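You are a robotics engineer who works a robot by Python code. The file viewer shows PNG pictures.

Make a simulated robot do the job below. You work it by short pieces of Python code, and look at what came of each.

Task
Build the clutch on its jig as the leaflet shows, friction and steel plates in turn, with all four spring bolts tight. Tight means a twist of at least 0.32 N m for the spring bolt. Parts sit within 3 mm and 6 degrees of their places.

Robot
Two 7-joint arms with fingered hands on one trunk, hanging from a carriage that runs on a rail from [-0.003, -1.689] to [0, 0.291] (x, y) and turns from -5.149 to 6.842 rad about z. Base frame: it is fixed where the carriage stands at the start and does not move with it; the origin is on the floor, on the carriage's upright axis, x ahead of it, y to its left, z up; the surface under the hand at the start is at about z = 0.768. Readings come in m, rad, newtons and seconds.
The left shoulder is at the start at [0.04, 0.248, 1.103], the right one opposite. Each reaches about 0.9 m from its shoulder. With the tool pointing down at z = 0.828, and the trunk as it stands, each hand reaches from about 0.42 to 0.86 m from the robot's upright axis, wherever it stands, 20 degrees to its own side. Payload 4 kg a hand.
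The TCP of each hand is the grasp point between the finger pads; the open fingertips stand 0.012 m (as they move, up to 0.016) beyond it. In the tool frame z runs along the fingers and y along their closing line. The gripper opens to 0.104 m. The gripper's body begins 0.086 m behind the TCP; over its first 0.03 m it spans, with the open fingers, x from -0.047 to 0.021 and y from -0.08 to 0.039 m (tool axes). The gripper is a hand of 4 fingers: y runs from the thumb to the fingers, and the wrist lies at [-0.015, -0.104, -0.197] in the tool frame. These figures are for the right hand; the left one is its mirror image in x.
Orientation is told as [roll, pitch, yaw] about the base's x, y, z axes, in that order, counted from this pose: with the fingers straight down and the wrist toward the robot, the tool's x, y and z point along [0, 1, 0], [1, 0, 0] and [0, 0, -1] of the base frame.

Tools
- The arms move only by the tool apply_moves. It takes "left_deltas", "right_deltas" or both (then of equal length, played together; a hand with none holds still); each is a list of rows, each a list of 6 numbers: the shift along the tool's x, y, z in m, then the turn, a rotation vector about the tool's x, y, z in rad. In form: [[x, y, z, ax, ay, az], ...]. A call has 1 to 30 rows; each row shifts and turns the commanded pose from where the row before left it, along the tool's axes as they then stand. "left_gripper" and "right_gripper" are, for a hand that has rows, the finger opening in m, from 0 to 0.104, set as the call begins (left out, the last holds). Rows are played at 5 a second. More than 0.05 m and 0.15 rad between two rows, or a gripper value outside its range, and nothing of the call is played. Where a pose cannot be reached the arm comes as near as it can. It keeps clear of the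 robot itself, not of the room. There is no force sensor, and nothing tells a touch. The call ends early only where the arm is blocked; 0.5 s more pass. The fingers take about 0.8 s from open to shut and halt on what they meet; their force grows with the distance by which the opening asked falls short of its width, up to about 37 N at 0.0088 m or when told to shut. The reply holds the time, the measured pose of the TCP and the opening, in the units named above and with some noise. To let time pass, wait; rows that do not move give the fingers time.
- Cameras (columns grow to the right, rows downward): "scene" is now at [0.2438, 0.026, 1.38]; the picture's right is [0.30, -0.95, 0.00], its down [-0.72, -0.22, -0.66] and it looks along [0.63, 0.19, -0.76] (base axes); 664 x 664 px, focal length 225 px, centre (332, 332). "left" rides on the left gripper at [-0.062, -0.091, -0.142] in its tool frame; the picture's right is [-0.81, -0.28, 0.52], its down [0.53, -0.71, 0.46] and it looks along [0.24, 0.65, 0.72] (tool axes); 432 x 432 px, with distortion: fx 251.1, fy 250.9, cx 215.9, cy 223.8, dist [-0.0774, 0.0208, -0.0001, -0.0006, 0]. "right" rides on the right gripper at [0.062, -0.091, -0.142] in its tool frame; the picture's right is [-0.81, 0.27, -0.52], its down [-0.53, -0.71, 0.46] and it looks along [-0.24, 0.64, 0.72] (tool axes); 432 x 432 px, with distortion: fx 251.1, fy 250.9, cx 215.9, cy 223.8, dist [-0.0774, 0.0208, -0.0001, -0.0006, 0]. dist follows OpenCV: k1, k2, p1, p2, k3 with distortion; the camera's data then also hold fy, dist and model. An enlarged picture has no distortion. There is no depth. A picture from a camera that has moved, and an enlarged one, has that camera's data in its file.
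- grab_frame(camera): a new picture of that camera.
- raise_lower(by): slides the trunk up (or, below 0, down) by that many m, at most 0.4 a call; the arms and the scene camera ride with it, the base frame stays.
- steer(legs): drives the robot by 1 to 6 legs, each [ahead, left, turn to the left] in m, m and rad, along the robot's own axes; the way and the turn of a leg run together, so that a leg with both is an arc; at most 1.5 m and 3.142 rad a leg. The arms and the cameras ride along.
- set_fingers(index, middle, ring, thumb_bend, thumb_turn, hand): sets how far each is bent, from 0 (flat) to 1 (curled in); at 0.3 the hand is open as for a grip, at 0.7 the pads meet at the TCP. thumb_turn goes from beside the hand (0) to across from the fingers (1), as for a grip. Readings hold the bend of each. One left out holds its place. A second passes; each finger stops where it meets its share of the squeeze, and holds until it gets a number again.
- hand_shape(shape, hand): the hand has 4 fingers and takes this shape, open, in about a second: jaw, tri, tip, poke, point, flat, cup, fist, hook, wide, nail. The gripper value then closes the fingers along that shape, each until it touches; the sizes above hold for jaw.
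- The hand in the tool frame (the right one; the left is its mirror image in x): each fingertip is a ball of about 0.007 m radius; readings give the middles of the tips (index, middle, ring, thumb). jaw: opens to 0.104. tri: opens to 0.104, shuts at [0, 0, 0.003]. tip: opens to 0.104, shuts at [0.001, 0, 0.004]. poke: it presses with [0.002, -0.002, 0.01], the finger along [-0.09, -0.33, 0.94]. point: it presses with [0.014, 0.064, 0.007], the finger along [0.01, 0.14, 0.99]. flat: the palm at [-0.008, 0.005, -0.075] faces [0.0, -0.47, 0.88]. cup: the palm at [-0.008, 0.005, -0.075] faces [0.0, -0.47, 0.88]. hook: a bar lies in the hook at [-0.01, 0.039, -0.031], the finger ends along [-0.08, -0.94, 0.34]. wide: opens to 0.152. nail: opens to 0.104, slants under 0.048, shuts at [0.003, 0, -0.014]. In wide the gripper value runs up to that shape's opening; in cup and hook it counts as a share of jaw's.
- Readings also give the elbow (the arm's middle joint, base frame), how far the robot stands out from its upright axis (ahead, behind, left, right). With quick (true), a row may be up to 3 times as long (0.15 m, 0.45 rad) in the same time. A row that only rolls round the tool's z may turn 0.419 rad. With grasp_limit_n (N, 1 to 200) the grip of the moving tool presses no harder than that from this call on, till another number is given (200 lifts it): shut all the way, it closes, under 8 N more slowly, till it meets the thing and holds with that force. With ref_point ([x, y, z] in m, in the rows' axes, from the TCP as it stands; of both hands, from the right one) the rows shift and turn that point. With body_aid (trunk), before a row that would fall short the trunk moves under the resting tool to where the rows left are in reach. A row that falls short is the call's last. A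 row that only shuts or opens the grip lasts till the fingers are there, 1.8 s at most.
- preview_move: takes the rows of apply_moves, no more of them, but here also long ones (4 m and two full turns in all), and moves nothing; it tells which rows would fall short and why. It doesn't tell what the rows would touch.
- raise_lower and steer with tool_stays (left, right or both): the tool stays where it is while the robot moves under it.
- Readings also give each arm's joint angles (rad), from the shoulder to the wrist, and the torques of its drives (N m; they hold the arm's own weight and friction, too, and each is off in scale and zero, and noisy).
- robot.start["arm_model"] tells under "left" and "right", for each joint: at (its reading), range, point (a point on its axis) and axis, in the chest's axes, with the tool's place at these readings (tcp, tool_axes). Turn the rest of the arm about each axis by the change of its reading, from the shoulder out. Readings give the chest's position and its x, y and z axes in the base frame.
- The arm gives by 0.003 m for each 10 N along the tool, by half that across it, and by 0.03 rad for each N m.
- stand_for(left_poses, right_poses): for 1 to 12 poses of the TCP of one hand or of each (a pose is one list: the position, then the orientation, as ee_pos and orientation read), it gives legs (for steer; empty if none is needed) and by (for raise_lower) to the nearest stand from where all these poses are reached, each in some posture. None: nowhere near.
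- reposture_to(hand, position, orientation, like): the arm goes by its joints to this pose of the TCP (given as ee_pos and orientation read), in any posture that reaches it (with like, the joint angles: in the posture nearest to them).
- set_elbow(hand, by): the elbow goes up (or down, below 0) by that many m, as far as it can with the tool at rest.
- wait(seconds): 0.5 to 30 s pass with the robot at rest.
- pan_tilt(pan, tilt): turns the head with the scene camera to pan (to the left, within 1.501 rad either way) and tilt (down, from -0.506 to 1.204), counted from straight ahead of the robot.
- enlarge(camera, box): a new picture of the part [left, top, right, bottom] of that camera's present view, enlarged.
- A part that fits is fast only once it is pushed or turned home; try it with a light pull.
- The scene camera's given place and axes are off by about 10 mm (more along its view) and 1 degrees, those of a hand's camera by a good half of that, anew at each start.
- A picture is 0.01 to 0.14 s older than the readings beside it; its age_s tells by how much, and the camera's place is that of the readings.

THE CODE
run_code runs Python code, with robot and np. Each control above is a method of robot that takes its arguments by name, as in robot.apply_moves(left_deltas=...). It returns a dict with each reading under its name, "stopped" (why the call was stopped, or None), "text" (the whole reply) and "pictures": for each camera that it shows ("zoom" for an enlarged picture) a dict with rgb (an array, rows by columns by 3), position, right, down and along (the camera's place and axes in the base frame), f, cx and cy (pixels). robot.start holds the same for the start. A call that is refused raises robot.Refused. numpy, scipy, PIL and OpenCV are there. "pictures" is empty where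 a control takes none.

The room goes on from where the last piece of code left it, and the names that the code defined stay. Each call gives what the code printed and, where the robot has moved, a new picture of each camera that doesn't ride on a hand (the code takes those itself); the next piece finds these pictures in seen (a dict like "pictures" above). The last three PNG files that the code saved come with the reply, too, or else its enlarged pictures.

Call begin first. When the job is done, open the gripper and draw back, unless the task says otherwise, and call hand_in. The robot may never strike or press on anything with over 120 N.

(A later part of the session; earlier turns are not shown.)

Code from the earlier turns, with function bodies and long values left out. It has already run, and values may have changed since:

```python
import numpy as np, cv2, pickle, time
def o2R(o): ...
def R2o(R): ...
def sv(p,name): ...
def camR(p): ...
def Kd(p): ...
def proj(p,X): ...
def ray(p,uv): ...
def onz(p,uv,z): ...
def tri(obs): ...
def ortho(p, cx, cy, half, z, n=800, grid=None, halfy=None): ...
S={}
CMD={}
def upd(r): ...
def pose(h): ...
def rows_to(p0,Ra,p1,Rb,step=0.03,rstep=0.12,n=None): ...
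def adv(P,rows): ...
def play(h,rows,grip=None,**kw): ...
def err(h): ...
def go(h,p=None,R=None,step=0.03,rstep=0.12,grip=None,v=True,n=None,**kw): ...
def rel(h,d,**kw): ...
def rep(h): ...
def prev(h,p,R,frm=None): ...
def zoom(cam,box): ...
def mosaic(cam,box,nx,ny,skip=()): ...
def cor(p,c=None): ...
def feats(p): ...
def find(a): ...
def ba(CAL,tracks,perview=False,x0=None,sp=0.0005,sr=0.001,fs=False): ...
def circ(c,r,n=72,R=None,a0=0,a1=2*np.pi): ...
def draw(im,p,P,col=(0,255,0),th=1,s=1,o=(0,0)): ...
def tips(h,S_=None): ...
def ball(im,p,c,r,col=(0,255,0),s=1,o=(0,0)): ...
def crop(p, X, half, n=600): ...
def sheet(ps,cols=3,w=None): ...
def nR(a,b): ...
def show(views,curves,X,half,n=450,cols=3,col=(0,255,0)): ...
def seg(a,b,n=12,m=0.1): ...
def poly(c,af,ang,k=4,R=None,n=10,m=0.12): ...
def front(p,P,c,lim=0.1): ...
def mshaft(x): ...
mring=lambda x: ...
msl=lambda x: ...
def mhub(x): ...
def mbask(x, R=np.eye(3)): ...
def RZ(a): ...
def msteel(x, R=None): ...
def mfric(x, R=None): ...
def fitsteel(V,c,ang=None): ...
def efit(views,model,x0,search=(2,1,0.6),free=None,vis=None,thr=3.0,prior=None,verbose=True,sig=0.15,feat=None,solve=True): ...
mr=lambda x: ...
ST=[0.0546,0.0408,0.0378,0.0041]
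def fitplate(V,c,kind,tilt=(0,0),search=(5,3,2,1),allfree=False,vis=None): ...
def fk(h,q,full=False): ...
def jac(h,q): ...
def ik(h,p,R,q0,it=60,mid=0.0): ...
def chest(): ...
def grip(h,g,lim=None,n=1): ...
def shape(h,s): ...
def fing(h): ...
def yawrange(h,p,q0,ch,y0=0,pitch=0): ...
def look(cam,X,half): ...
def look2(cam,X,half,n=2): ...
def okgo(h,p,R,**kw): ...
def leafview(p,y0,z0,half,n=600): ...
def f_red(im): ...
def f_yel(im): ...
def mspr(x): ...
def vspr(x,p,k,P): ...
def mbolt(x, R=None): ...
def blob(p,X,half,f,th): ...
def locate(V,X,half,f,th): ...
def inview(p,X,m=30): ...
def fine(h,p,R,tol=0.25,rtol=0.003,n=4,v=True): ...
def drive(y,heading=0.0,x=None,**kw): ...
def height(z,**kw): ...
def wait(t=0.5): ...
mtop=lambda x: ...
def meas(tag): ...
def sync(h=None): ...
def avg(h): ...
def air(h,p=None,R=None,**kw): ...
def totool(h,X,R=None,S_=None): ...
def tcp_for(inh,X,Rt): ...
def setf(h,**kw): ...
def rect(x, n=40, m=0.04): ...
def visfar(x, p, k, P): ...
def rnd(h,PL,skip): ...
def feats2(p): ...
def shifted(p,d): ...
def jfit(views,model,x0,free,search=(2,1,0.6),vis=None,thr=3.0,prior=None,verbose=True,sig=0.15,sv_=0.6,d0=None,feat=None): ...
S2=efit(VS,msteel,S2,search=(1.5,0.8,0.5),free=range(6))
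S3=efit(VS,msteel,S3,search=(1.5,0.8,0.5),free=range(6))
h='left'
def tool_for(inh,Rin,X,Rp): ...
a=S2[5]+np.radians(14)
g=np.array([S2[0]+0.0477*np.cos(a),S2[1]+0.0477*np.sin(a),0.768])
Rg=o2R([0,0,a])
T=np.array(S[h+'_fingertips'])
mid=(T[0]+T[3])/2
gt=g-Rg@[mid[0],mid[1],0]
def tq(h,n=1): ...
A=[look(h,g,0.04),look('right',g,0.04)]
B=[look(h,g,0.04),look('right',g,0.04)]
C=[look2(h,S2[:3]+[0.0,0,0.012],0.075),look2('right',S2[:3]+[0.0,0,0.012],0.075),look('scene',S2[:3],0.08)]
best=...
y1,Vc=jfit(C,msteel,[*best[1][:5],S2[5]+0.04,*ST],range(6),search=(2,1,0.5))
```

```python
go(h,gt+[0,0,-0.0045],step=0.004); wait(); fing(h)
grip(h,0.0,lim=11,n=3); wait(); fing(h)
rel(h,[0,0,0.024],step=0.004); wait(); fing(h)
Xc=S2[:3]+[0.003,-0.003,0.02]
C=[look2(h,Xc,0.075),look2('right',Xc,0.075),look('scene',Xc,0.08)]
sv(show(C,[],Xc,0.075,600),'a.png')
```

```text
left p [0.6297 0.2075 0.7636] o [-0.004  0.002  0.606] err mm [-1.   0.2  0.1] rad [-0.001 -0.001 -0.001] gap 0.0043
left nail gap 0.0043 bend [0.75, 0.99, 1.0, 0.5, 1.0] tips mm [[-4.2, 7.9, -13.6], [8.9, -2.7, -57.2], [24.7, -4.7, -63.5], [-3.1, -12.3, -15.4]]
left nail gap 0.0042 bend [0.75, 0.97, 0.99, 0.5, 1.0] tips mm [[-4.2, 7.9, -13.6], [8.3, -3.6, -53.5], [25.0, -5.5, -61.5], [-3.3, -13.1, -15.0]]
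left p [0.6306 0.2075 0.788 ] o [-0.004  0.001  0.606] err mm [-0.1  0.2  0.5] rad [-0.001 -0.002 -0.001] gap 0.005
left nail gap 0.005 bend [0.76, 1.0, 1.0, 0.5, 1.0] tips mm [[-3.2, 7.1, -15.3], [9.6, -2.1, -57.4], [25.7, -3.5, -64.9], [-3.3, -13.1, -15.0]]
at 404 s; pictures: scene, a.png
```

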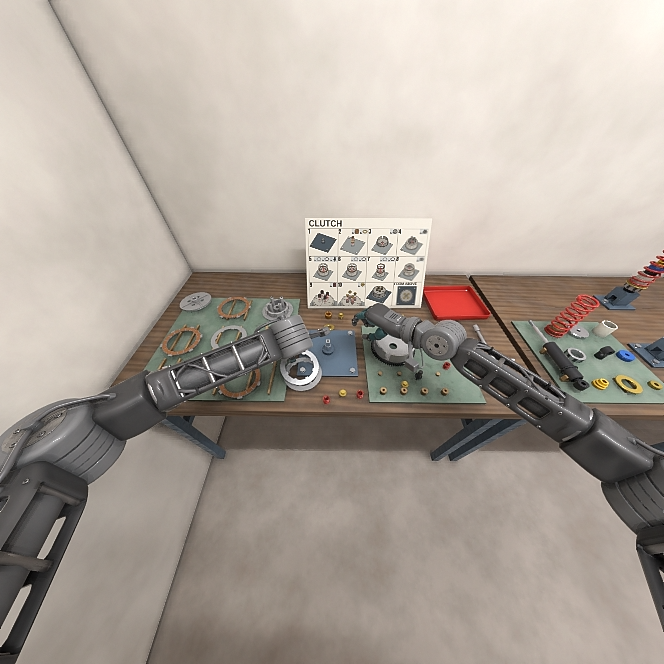

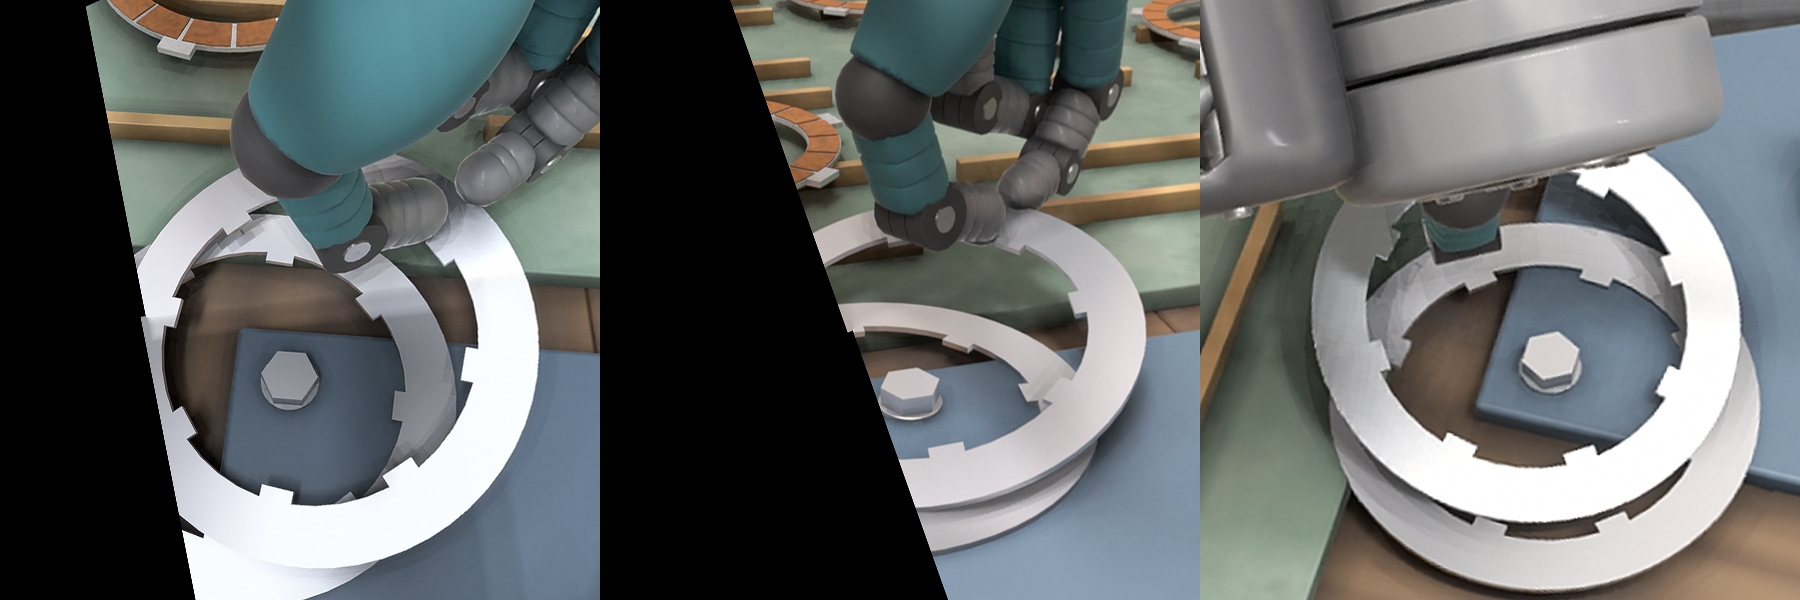

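```python
go(h,gt+[0,0,-0.003],step=0.004); wait(); fing(h)
rel(h,[0.021,0.010,0],step=0.004); wait(); fing(h)
grip(h,0.026,n=2); rel(h,[0,0,0.04],step=0.01,v=False); wait()
Xc=np.array([0.617,0.184,0.7713])
C=[look2(h,Xc,0.075),look2('right',Xc,0.075),look('scene',Xc,0.08)]
y0=fitplate(C,Xc,'s'); y1,Vc=jfit(C,msteel,y0,range(6),search=(1.5,0.6))
sv(show(Vc,msteel(y1),Xc,0.075,600),'a.png')
```

```text
left p [0.6309 0.208  0.7658] o [-0.004  0.001  0.606] err mm [0.2 0.7 0.8] rad [-0.001 -0.002 -0.001] gap 0.0038
left nail gap 0.0037 bend [0.75, 0.98, 0.99, 0.5, 1.0] tips mm [[-3.5, 8.2, -13.1], [9.6, -3.2, -54.1], [25.0, -5.8, -62.2], [-3.3, -13.1, -15.0]]
left p [0.6519 0.2172 0.7637] o [-0.004  0.002  0.606] err mm [ 0.2 -0.1 -1.3] rad [-0.001 -0.001 -0.001] gap 0.0041
left nail gap 0.0041 bend [0.75, 0.97, 0.99, 0.5, 1.0] tips mm [[-3.5, 8.2, -13.1], [7.6, -2.4, -54.2], [25.1, -6.8, -62.0], [-3.3, -13.1, -15.0]]
fit [ 0.6178  0.182   0.7718  0.0013 -0.043   0.7051  0.0546  0.0408  0.0378  0.0041] n 298 med mm 0.258 inl 0.55
jfit [ 0.6177  0.1821  0.7717  0.0025 -0.0433  0.698 ] n [120, 67, 115] med 0.264 inl 0.56 D [[-0.4, 0.2, -0.1], [0.3, -0.2, -0.1], [0.0, 0.0, 0.1]]
at 411 s; pictures: scene, a.png
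```

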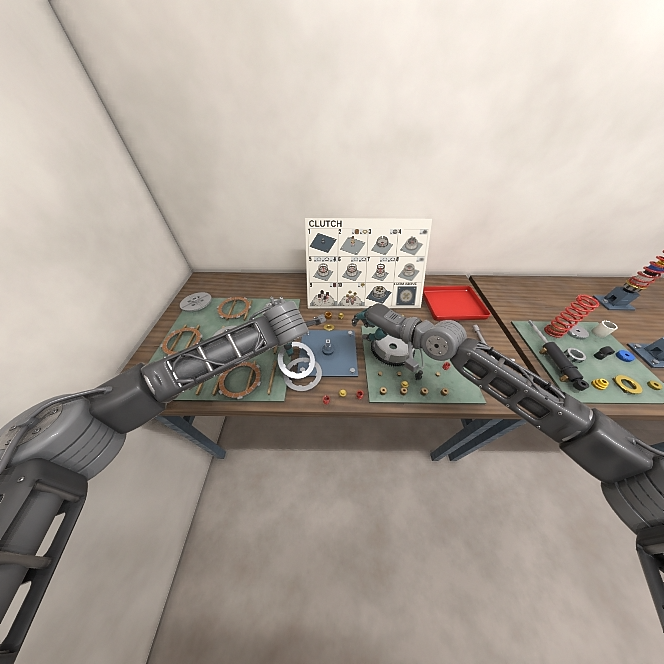

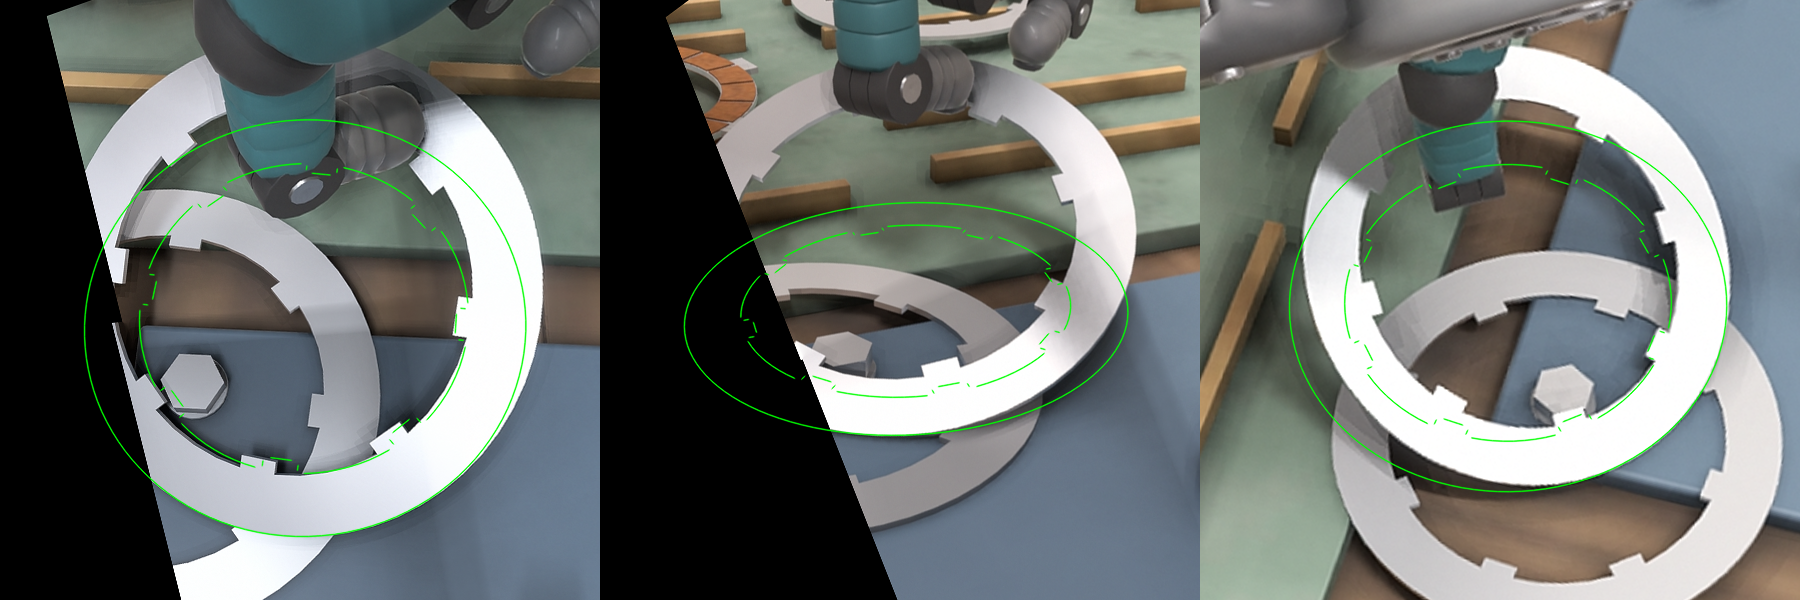

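```python
rel(h,[0,0,-0.03],step=0.004); wait(); fing(h)
p_,R_=pose(h); Xp=p_+R_@[0,-0.005,-0.010]
A=[look(h,Xp,0.03),look('right',Xp,0.035)]
Xc=np.array([0.612,0.180,0.777])
C=[look2(h,Xc,0.075),look2('right',Xc,0.075),look('scene',Xc,0.08)]
sv(show(A,[],Xp,0.03,700),'a.png'); sv(show(C,[],Xc,0.075,600),'b.png')
```

```text
left p [0.6512 0.2163 0.7746] o [-0.004  0.002  0.606] err mm [-0.5 -1.  -0.4] rad [-0.001 -0.001 -0.001] gap 0.0265
left nail gap 0.0265 bend [0.71, 0.93, 0.95, 0.5, 1.0] tips mm [[-2.3, 20.1, -13.4], [8.7, -3.4, -47.3], [25.3, -6.6, -55.9], [-2.4, -21.7, -14.9]]
at 414 s; pictures: scene, a.png, b.png
```

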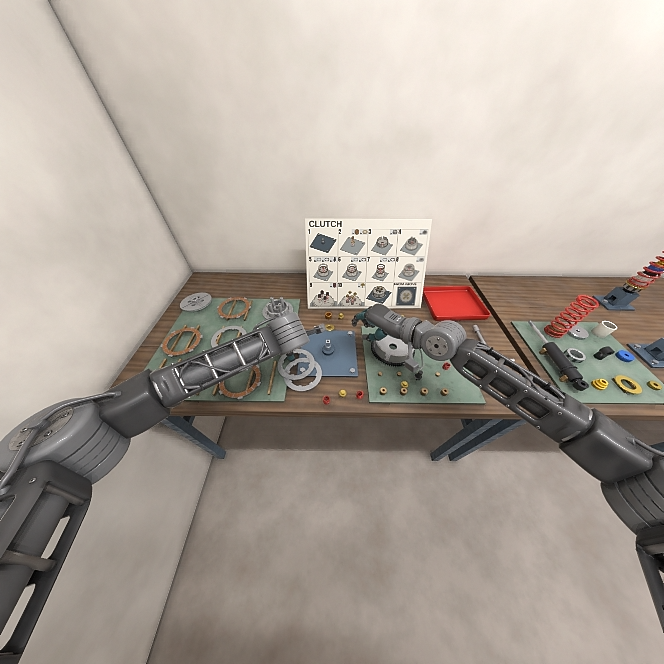

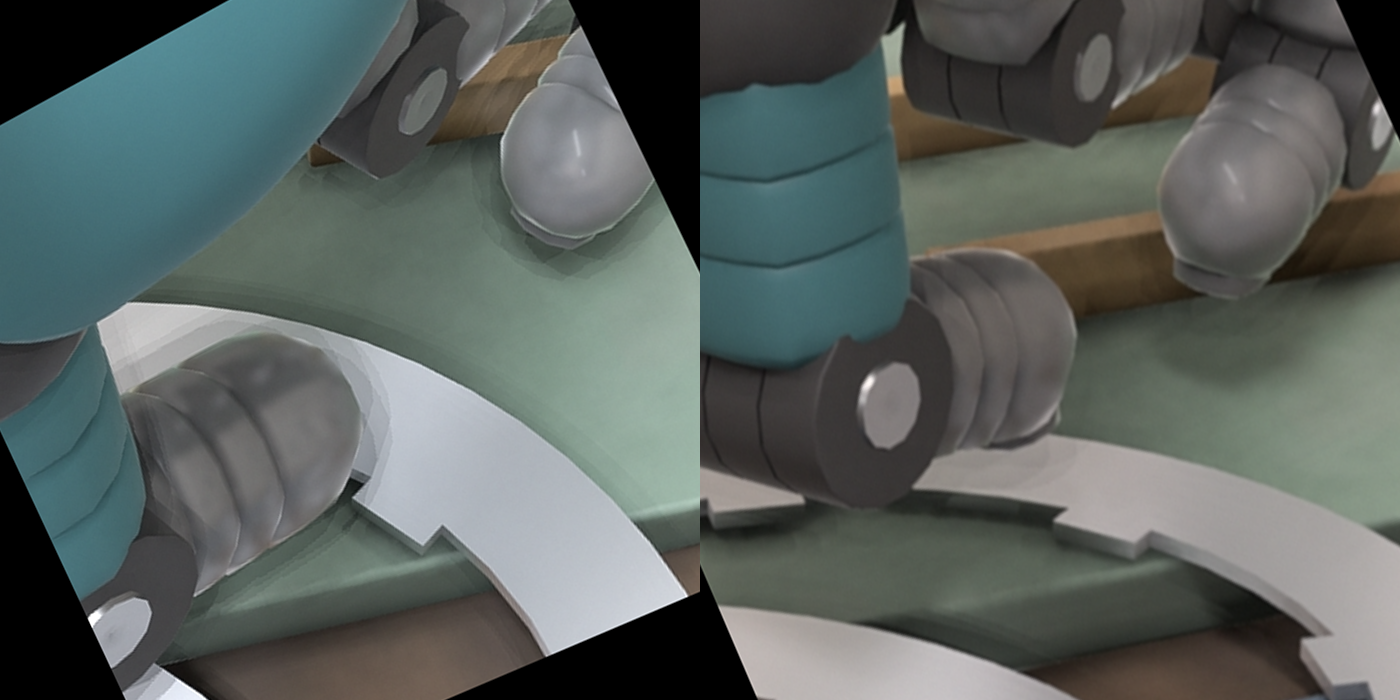

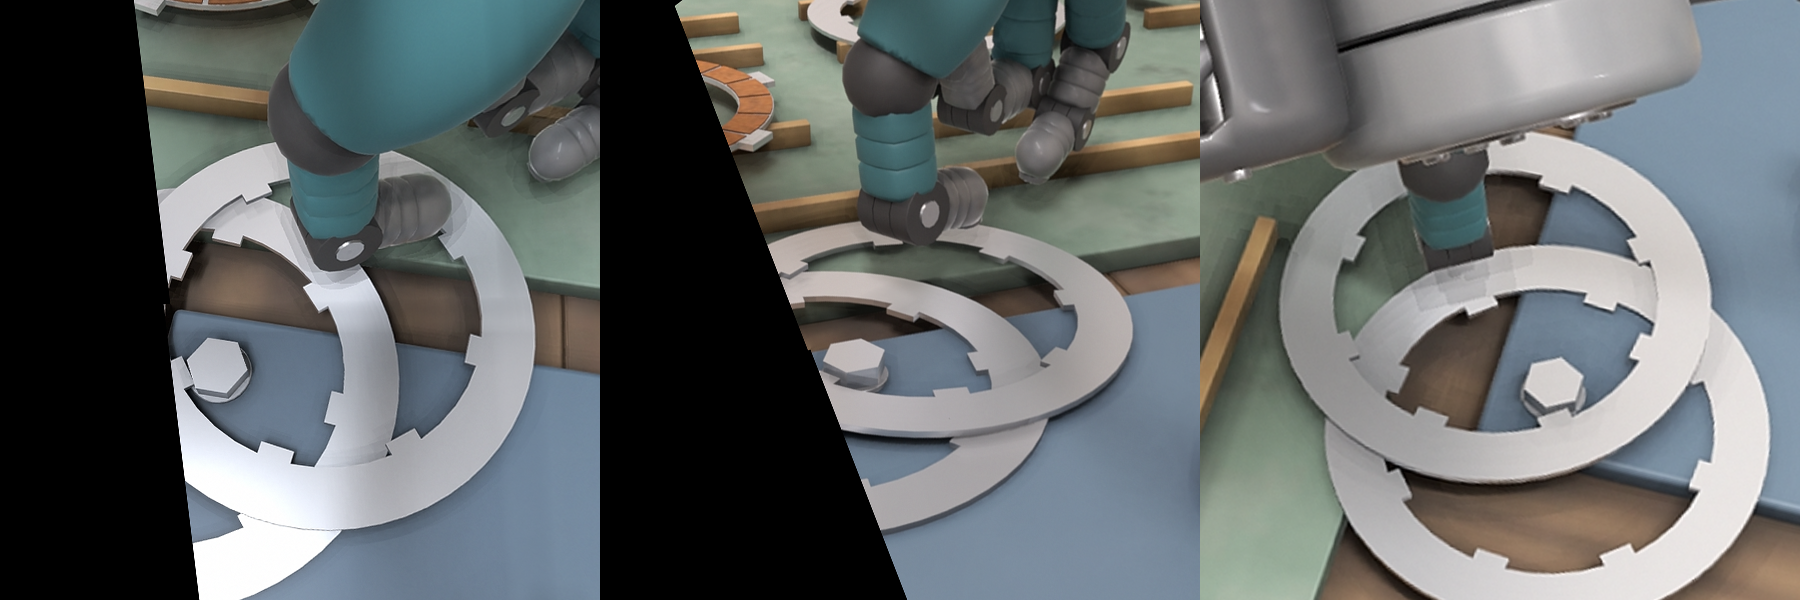

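```python
rel(h,[0,0,0.03],step=0.01,v=False); air(h,[0.66,0.26,0.86],[0,0,0.0],v=False); wait()
Xc=np.array([0.60,0.170,0.771])
C=[look2(h,Xc,0.085),look2('right',Xc,0.085),look2('scene',Xc,0.085)]
y0=fitplate(C,[0.612,0.179,0.7713],'s',search=(3,2,1)); S2,Vc=jfit(C,msteel,y0,range(6),search=(1.5,0.6))
S3=efit(Vc,msteel,S3,free=range(6),search=(2,1,0.6))
sv(show(Vc,msteel(S2)+msteel(S3),Xc,0.085,600),'a.png')
```

```text
fit [ 0.6161  0.1819  0.7723 -0.0161  0.0118  0.6427  0.0546  0.0408  0.0378  0.0041] n 685 med mm 0.208 inl 0.62
jfit [ 0.6165  0.1822  0.7714 -0.0134  0.0237  0.6454] n [240, 213, 279] med 0.066 inl 0.99 D [[-0.3, 0.7, 0.1], [-0.6, -0.1, -0.7], [0.2, -0.1, 0.1]]
fit [ 0.5837  0.1599  0.77   -0.0004 -0.001   0.6942  0.0546  0.0408  0.0378  0.0041] n 494 med mm 0.055 inl 0.97
at 417 s; pictures: scene, a.png
```

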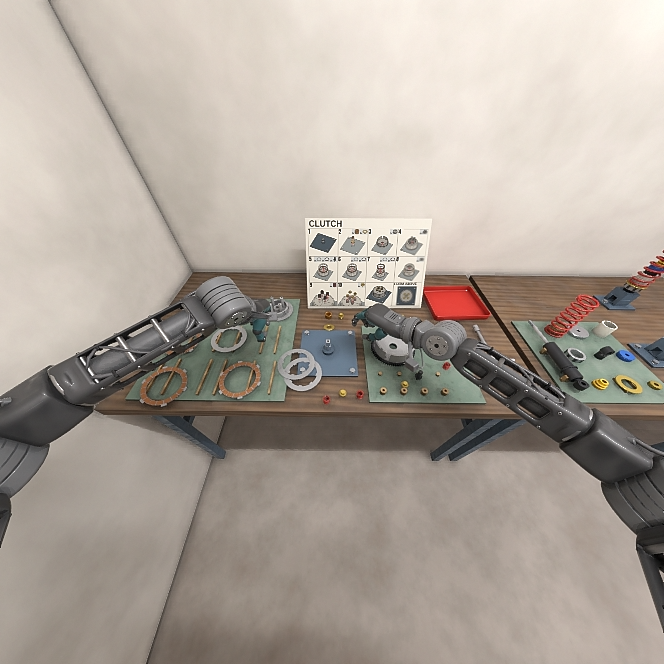

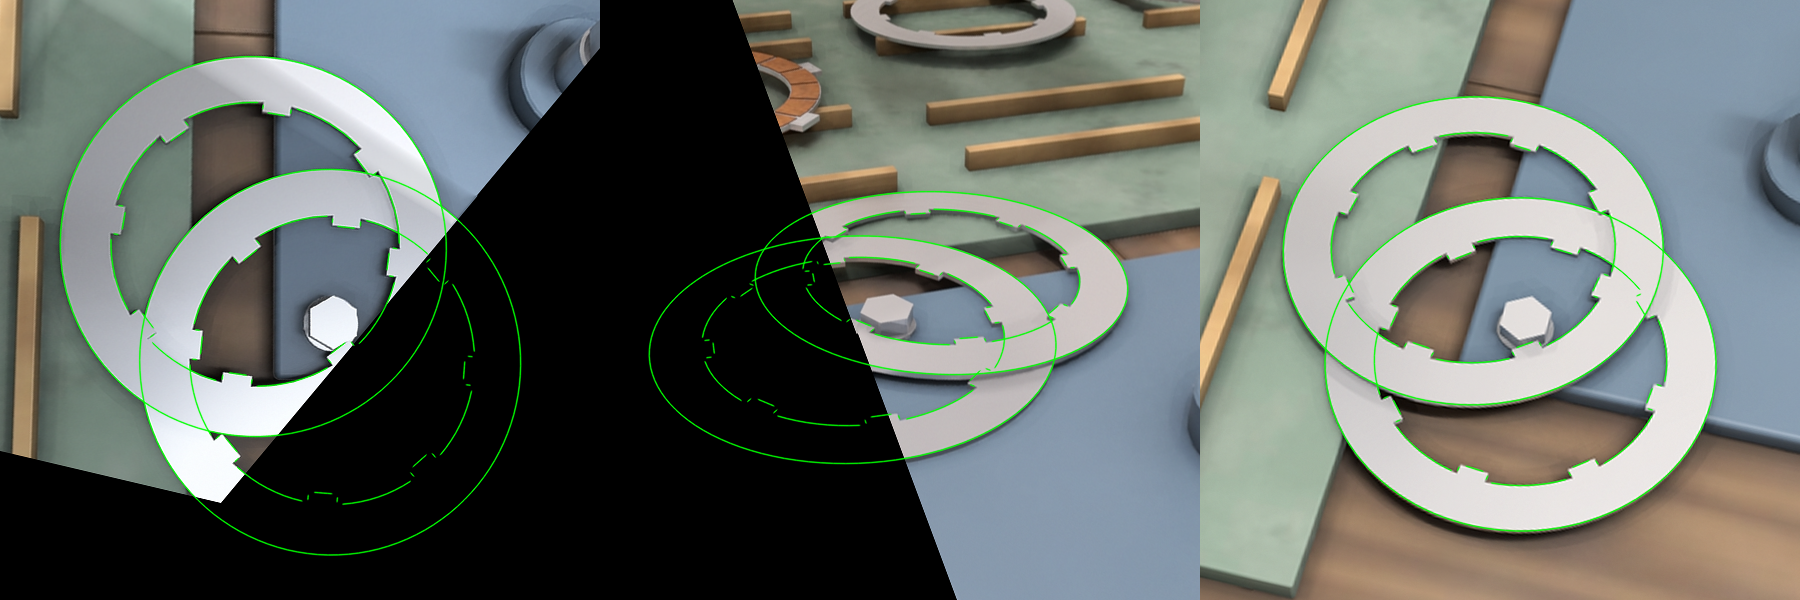

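```python
a=np.radians(7); g=np.array([S2[0]+0.0477*np.cos(a),S2[1]+0.0477*np.sin(a),0.768]); Rg=o2R([0,0.03,a])
T=np.array(S[h+'_fingertips']); mid=(T[0]+T[3])/2; gt=g-Rg@[mid[0],mid[1],0]
air(h,gt+[0,0,0.04],Rg,v=False); air(h,gt+[0,0,0.02],v=False); air(h,gt+[0,0,0.008]); print(tq(h).round(2))
go(h,gt+[0,0,-0.0075],step=0.004); print(tq(h).round(2)); fing(h)
A=[look(h,g,0.04),look('right',g,0.04)]
grip(h,0.0,lim=8); wait(); fing(h); rep(h)
B=[look(h,g,0.04),look('right',g,0.04)]
rel(h,[0,0,0.024],step=0.004); wait(); fing(h)
Xc=S2[:3]+[0,0,0.02]
C=[look2(h,Xc,0.075),look2('right',Xc,0.075),look('scene',Xc,0.08)]
sv(sheet([crop(v,g+[0,0,0.005],0.03,500) for v in A+B],2),'a.png'); sv(show(C,[],Xc,0.075,600),'b.png')
```

```text
left p [0.6648 0.1907 0.7754] o [0.005 0.028 0.123] err mm [ 0.4  0.3 -0.6] rad [ 0.003 -0.001  0.   ] gap 0.0265
[17.55 -0.01  7.61  3.54 -0.66  0.11  0.13]
left p [0.6638 0.1902 0.7617] o [0.004 0.025 0.121] err mm [-0.6 -0.2  1.2] rad [ 0.002 -0.004 -0.002] gap 0.0265
[17.68  0.14  8.04  3.02 -0.61  0.07  0.11]
left nail gap 0.0265 bend [0.71, 0.93, 0.95, 0.5, 1.0] tips mm [[-2.3, 20.1, -13.4], [8.7, -3.4, -47.3], [25.3, -6.6, -55.9], [-2.4, -21.7, -14.9]]
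left nail gap 0.005 bend [0.75, 0.98, 1.0, 0.5, 1.0] tips mm [[-4.2, 8.7, -13.9], [7.7, -2.4, -55.2], [25.1, -6.3, -62.3], [-2.7, -12.9, -14.8]]
left p [0.6644 0.1898 0.7616] o [0.004 0.027 0.12 ] err mm [ 0.  -0.6  1.1] rad [ 0.002 -0.002 -0.003] gap 0.005
left p [0.6646 0.191  0.7851] o [0.004 0.027 0.12 ] err mm [0.2 0.6 0.6] rad [ 0.002 -0.002 -0.003] gap 0.0
left nail gap 0.0 bend [0.77, 0.95, 0.96, 0.5, 1.0] tips mm [[-4.0, 3.1, -14.0], [8.5, -3.3, -49.6], [26.1, -7.0, -58.1], [-2.1, -6.9, -14.5]]
at 426 s; pictures: scene, a.png, b.png
```

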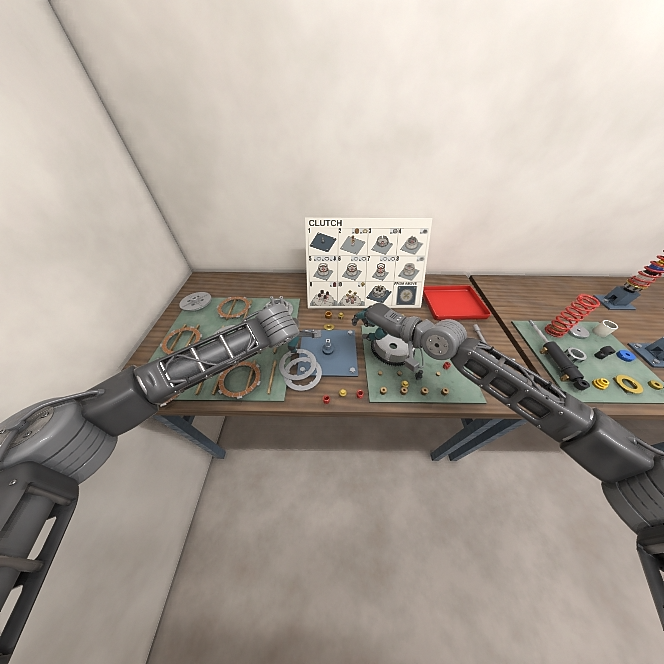

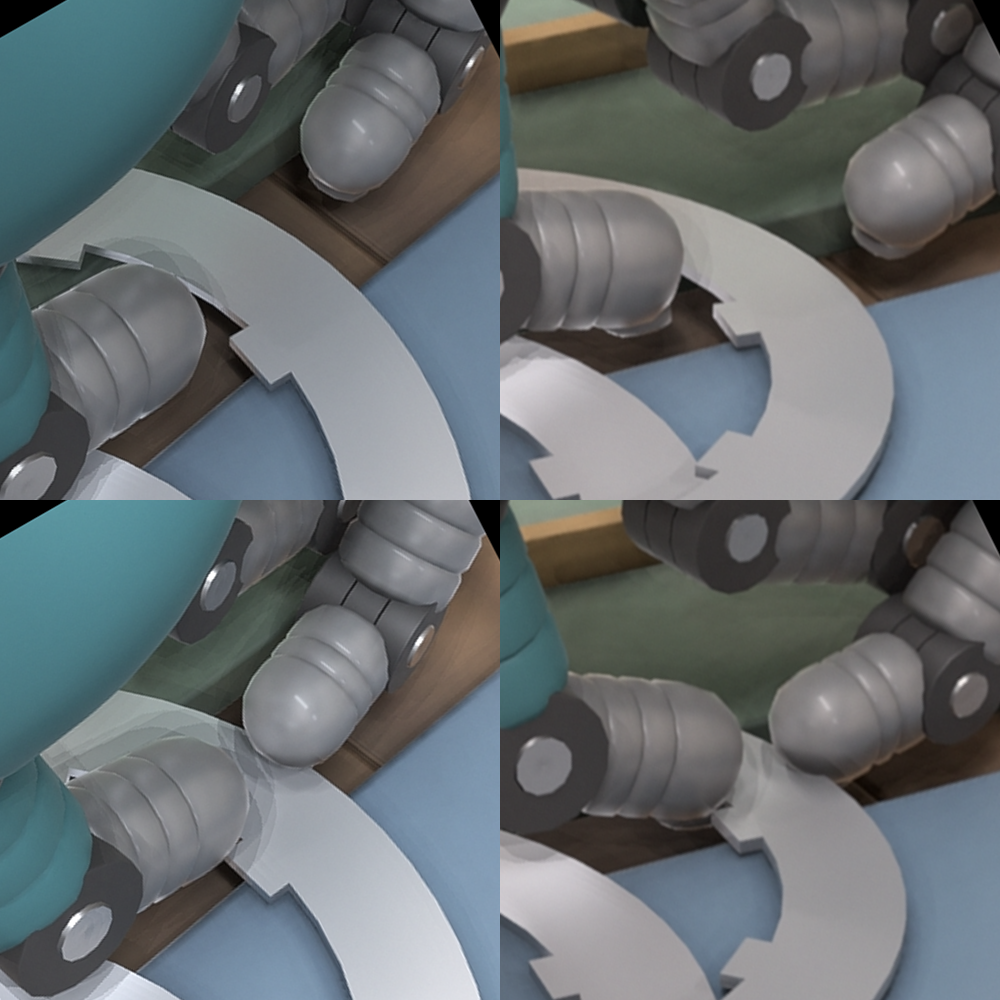

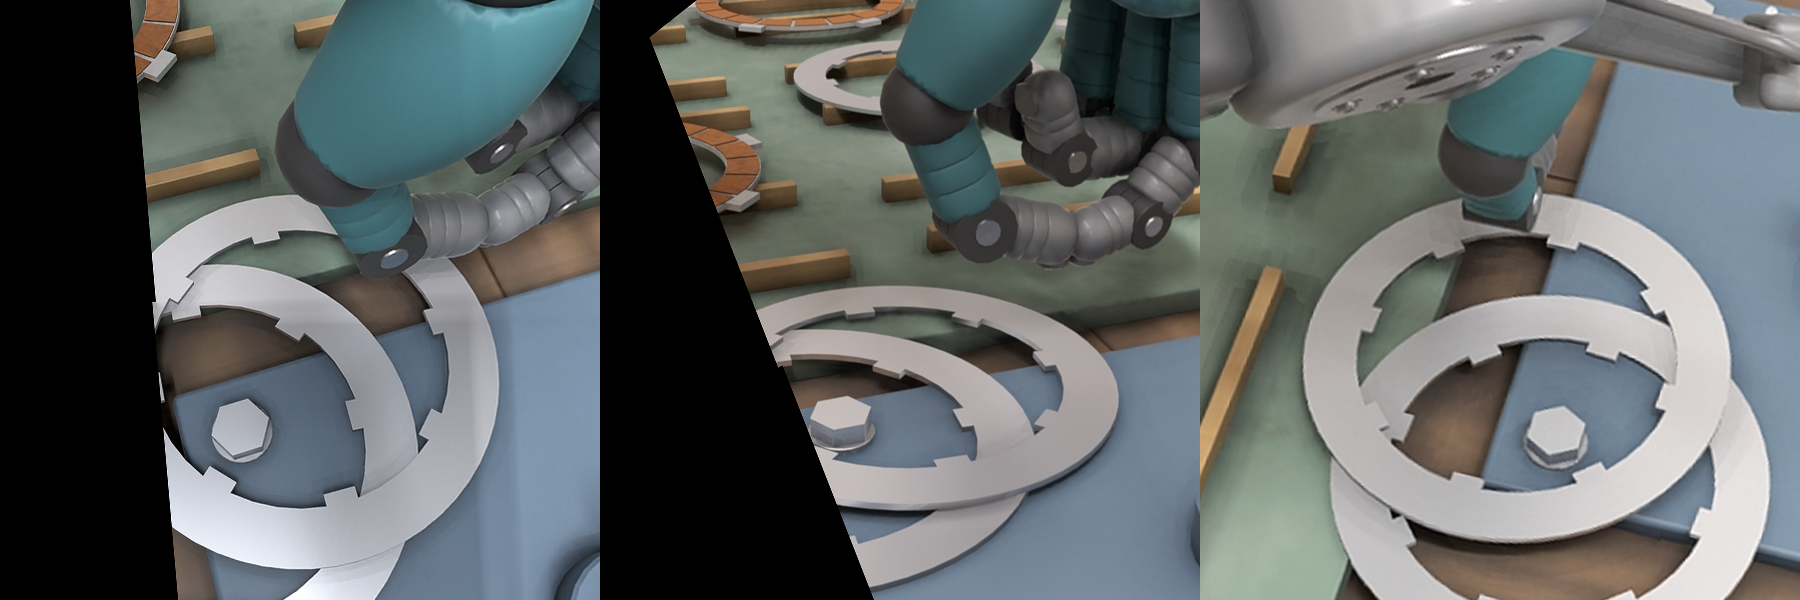

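```python
air(h,[0.66,0.26,0.86],[0,0,0.0],v=False,grip=0.03); wait()
Xc=np.array([0.60,0.170,0.771])
C=[look2(h,Xc,0.085),look2('right',Xc,0.085),look2('scene',Xc,0.085)]
y0=fitplate(C,[0.611,0.180,0.7713],'s',search=(3,2,1)); S2,Vc=jfit(C,msteel,y0,range(6),search=(1.5,0.6))
S3=efit(Vc,msteel,S3,free=range(6),search=(2,1,0.6))
sv(show(Vc,msteel(S2)+msteel(S3),Xc,0.085,600),'a.png')
sv(ortho(Vc[2],0.60,0.17,0.085,0.770,n=850,grid=0.01),'b.png')
```

```text
fit [ 0.6148  0.1768  0.7711 -0.0118  0.0018  0.7368  0.0546  0.0408  0.0378  0.0041] n 659 med mm 0.168 inl 0.77
jfit [ 0.6144  0.1768  0.7714 -0.0129  0.0242  0.7365] n [222, 206, 280] med 0.069 inl 0.99 D [[-0.5, 0.0, 0.1], [-0.5, -0.1, -0.7], [0.3, 0.0, 0.2]]
fit [ 0.5839  0.16    0.7698 -0.0004 -0.0024  0.6936  0.0546  0.0408  0.0378  0.0041] n 486 med mm 0.067 inl 0.97
at 427 s; pictures: scene, a.png, b.png
```

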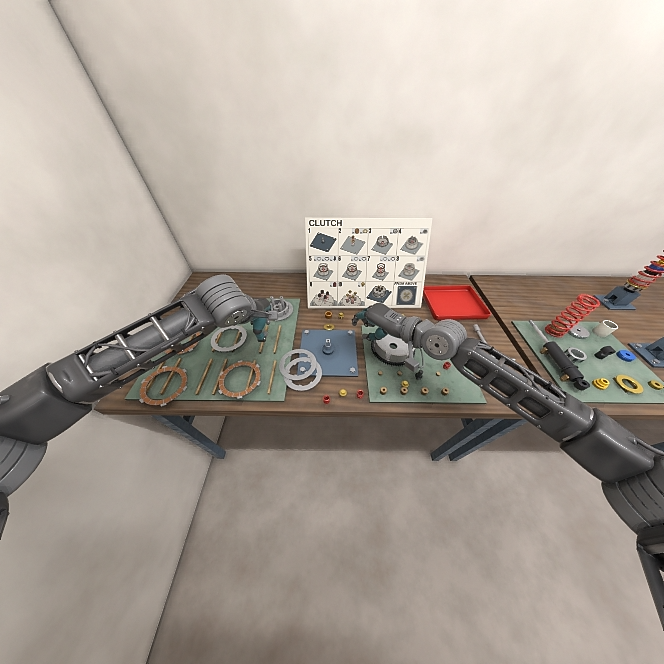

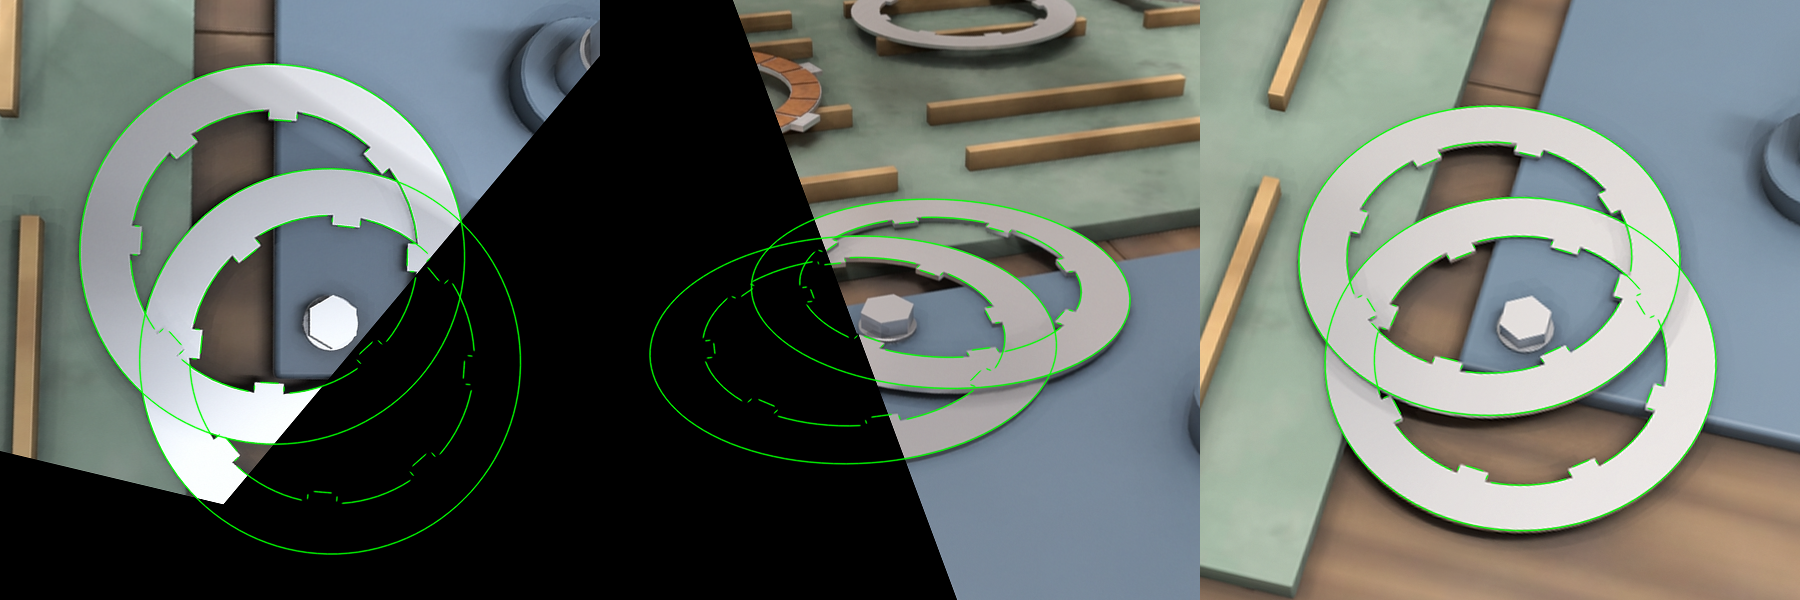

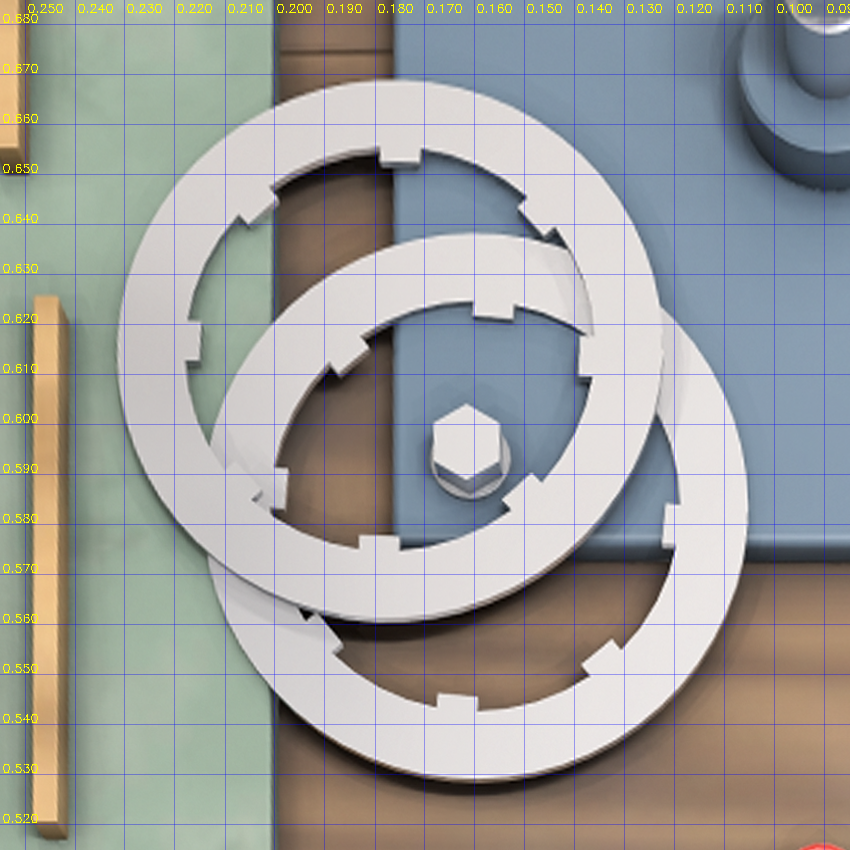

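```python
shape(h,'poke'); fing(h)
T=np.array(S[h+'_fingertips']); kf=int(np.argmax(T[:,2])); tipv=T[kf]; print(kf,tipv)
Rg=o2R([0,0,-0.5]); d=np.array([np.cos(-0.8),np.sin(-0.8),0])
def tipgo(X,R,fn=go,**kw): return fn(h,np.array(X)-R@tipv,R,**kw)
c0=np.array([S2[0],S2[1],0.7768])
st=c0-d*0.067
tipgo(st+[0,0,0.06],Rg,air,v=False); tipgo(st+[0,0,0.02],Rg,air,v=False); tipgo(st+[0,0,0.008],Rg,air); print(tq(h).round(2))
tipgo(st,Rg,step=0.004); print(tq(h).round(2))
A=[look(h,st,0.04),look('right',st,0.04),look('scene',st,0.05)]
tipgo(c0-d*(0.0546+0.0055-0.0075),Rg,step=0.003); wait()
B=[look(h,st,0.04),look('right',st,0.04),look('scene',st,0.05)]
tipgo(st+[0,0,0.002],Rg,step=0.005,v=False)
air(h,CMD[h][0]+[0,0,0.04],v=False); air(h,[0.66,0.26,0.86],[0,0,0.0],v=False); wait()
C=[look2(h,Xc,0.085),look2('right',Xc,0.085),look2('scene',Xc,0.085)]
y0=fitplate(C,c0+d*0.006-[0,0,0.0055],'s',search=(3,2,1)); S2,Vc=jfit(C,msteel,y0,range(6),search=(1.5,0.6))
S3=efit(Vc,msteel,S3,free=range(6),search=(2,1,0.6))
sv(show(A+B,[],st,0.04,400),'a.png')
sv(ortho(Vc[2],0.60,0.17,0.085,0.770,n=850,grid=0.01),'b.png')
```

```text
left poke gap 0.0 bend [0.7, 0.9, 0.93, 1.0, 0.95] tips mm [[-1.4, 4.0, 4.9], [8.4, -4.1, -42.9], [25.6, -7.1, -52.0], [-10.2, 0.5, -38.8]]
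0 [-0.0014  0.004   0.0049]
left p [0.5645 0.2276 0.7898] o [ 0.002  0.001 -0.498] err mm [-0.4 -0.4  0.1] rad [ 0.002 -0.     0.002] gap 0.0
[14.65  1.09  8.38  3.68 -0.42  0.46  0.21]
left p [0.5659 0.2285 0.7819] o [ 0.002  0.    -0.498] err mm [1.  0.5 0.2] rad [ 0.002 -0.001  0.002] gap 0.0
[14.37  1.31  8.08  3.63 -0.38  0.43  0.15]
left p [0.5744 0.2181 0.7822] o [ 0.002  0.    -0.496] err mm [-0.5  0.4  0.5] rad [ 0.002 -0.001  0.004] gap 0.0
fit [ 0.6138  0.1765  0.7721 -0.0107  0.0281  0.7428  0.0546  0.0408  0.0378  0.0041] n 648 med mm 0.139 inl 0.83
jfit [ 0.6144  0.1766  0.7715 -0.0127  0.0251  0.7422] n [222, 208, 281] med 0.064 inl 0.98 D [[0.5, 0.2, 0.3], [-0.8, 0.0, -0.6], [0.1, -0.0, 0.1]]
fit [ 0.5834  0.1602  0.77   -0.0004 -0.0007  0.6938  0.0546  0.0408  0.0378  0.0041] n 483 med mm 0.062 inl 0.98
at 440 s; pictures: scene, a.png, b.png
```

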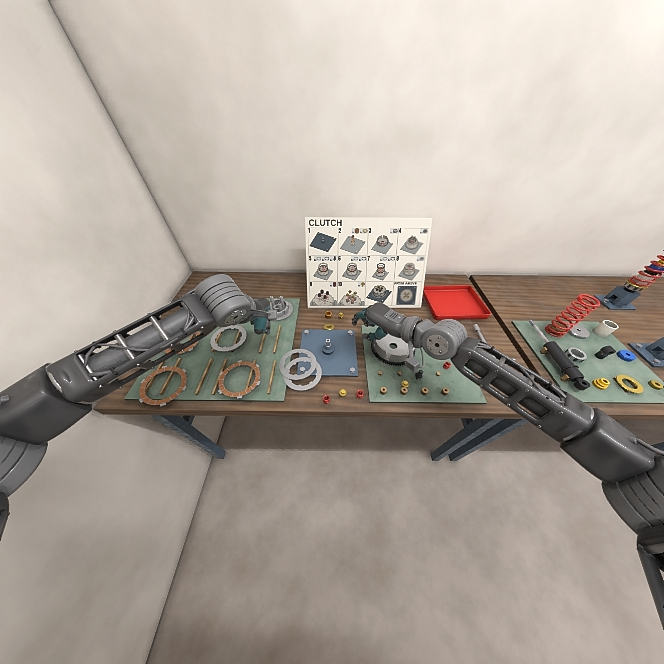

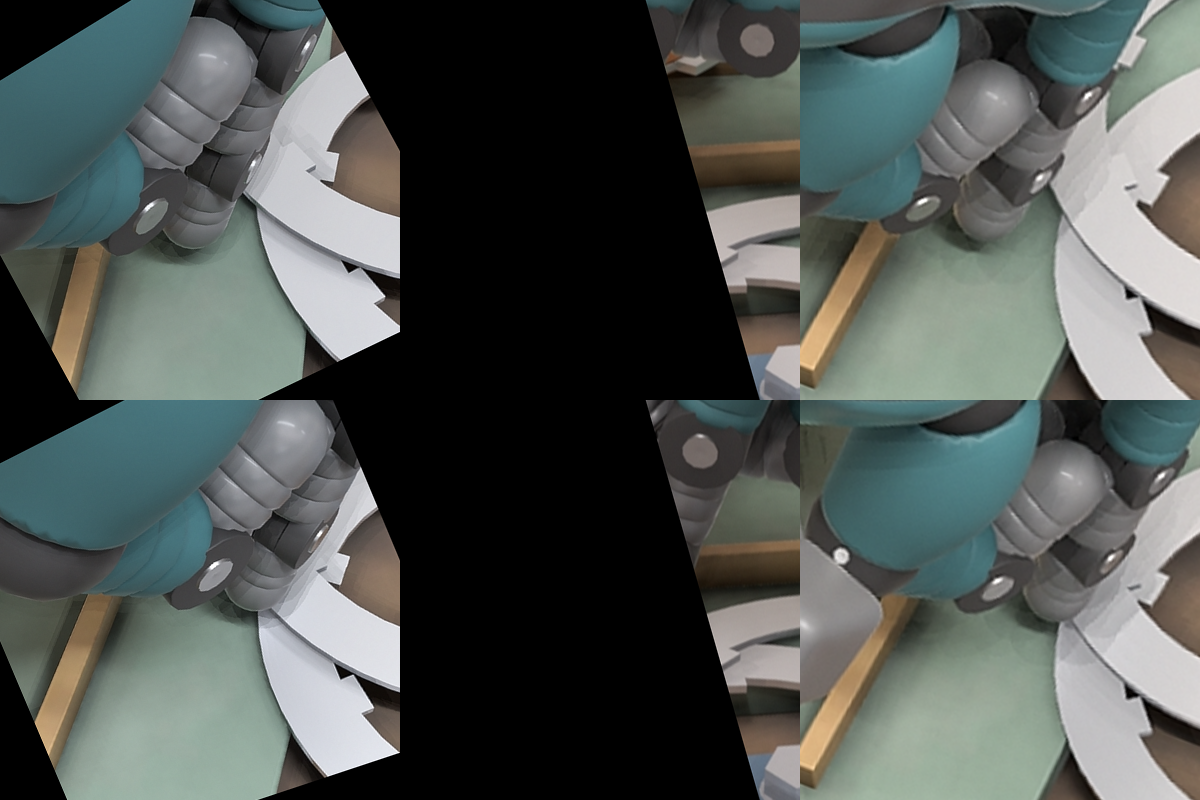

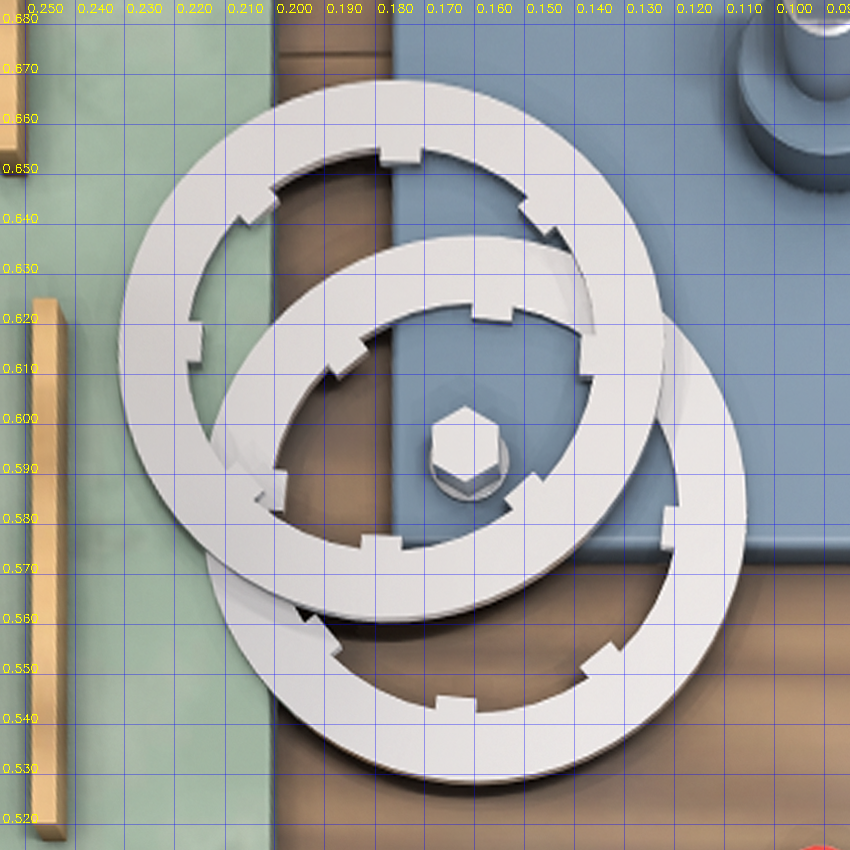

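```python
out=[]
for v in (A[0],A[2],B[0],B[2]):
    q=crop(v,st+[0.005,-0.005,0],0.025,500); T=tips(h,v['S']); ball(q['rgb'],q,T[0],0.007); print(T[0],v['S']['left_fingertips'][0],v['S']['left_joint torques'])
    for P in msteel(S2): draw(q['rgb'],q,P,(255,0,0))
    out.append(q)
sv(sheet(out,2),'a.png')
```

```text
[0.5655 0.2273 0.7791] [-0.0014, 0.0002, 0.0029] [14.37, 1.31, 8.08, 3.63, -0.38, 0.43, 0.15]
[0.5655 0.2273 0.7791] [-0.0014, 0.0002, 0.0029] [14.37, 1.31, 8.08, 3.63, -0.38, 0.43, 0.15]
[0.5732 0.2164 0.7801] [-0.002, -0.0003, 0.0022] [14.23, 1.38, 7.81, 3.65, -0.36, 0.41, 0.19]
[0.5732 0.2164 0.7801] [-0.002, -0.0003, 0.0022] [14.23, 1.38, 7.81, 3.65, -0.36, 0.41, 0.19]
at 440 s; pictures: a.png
```

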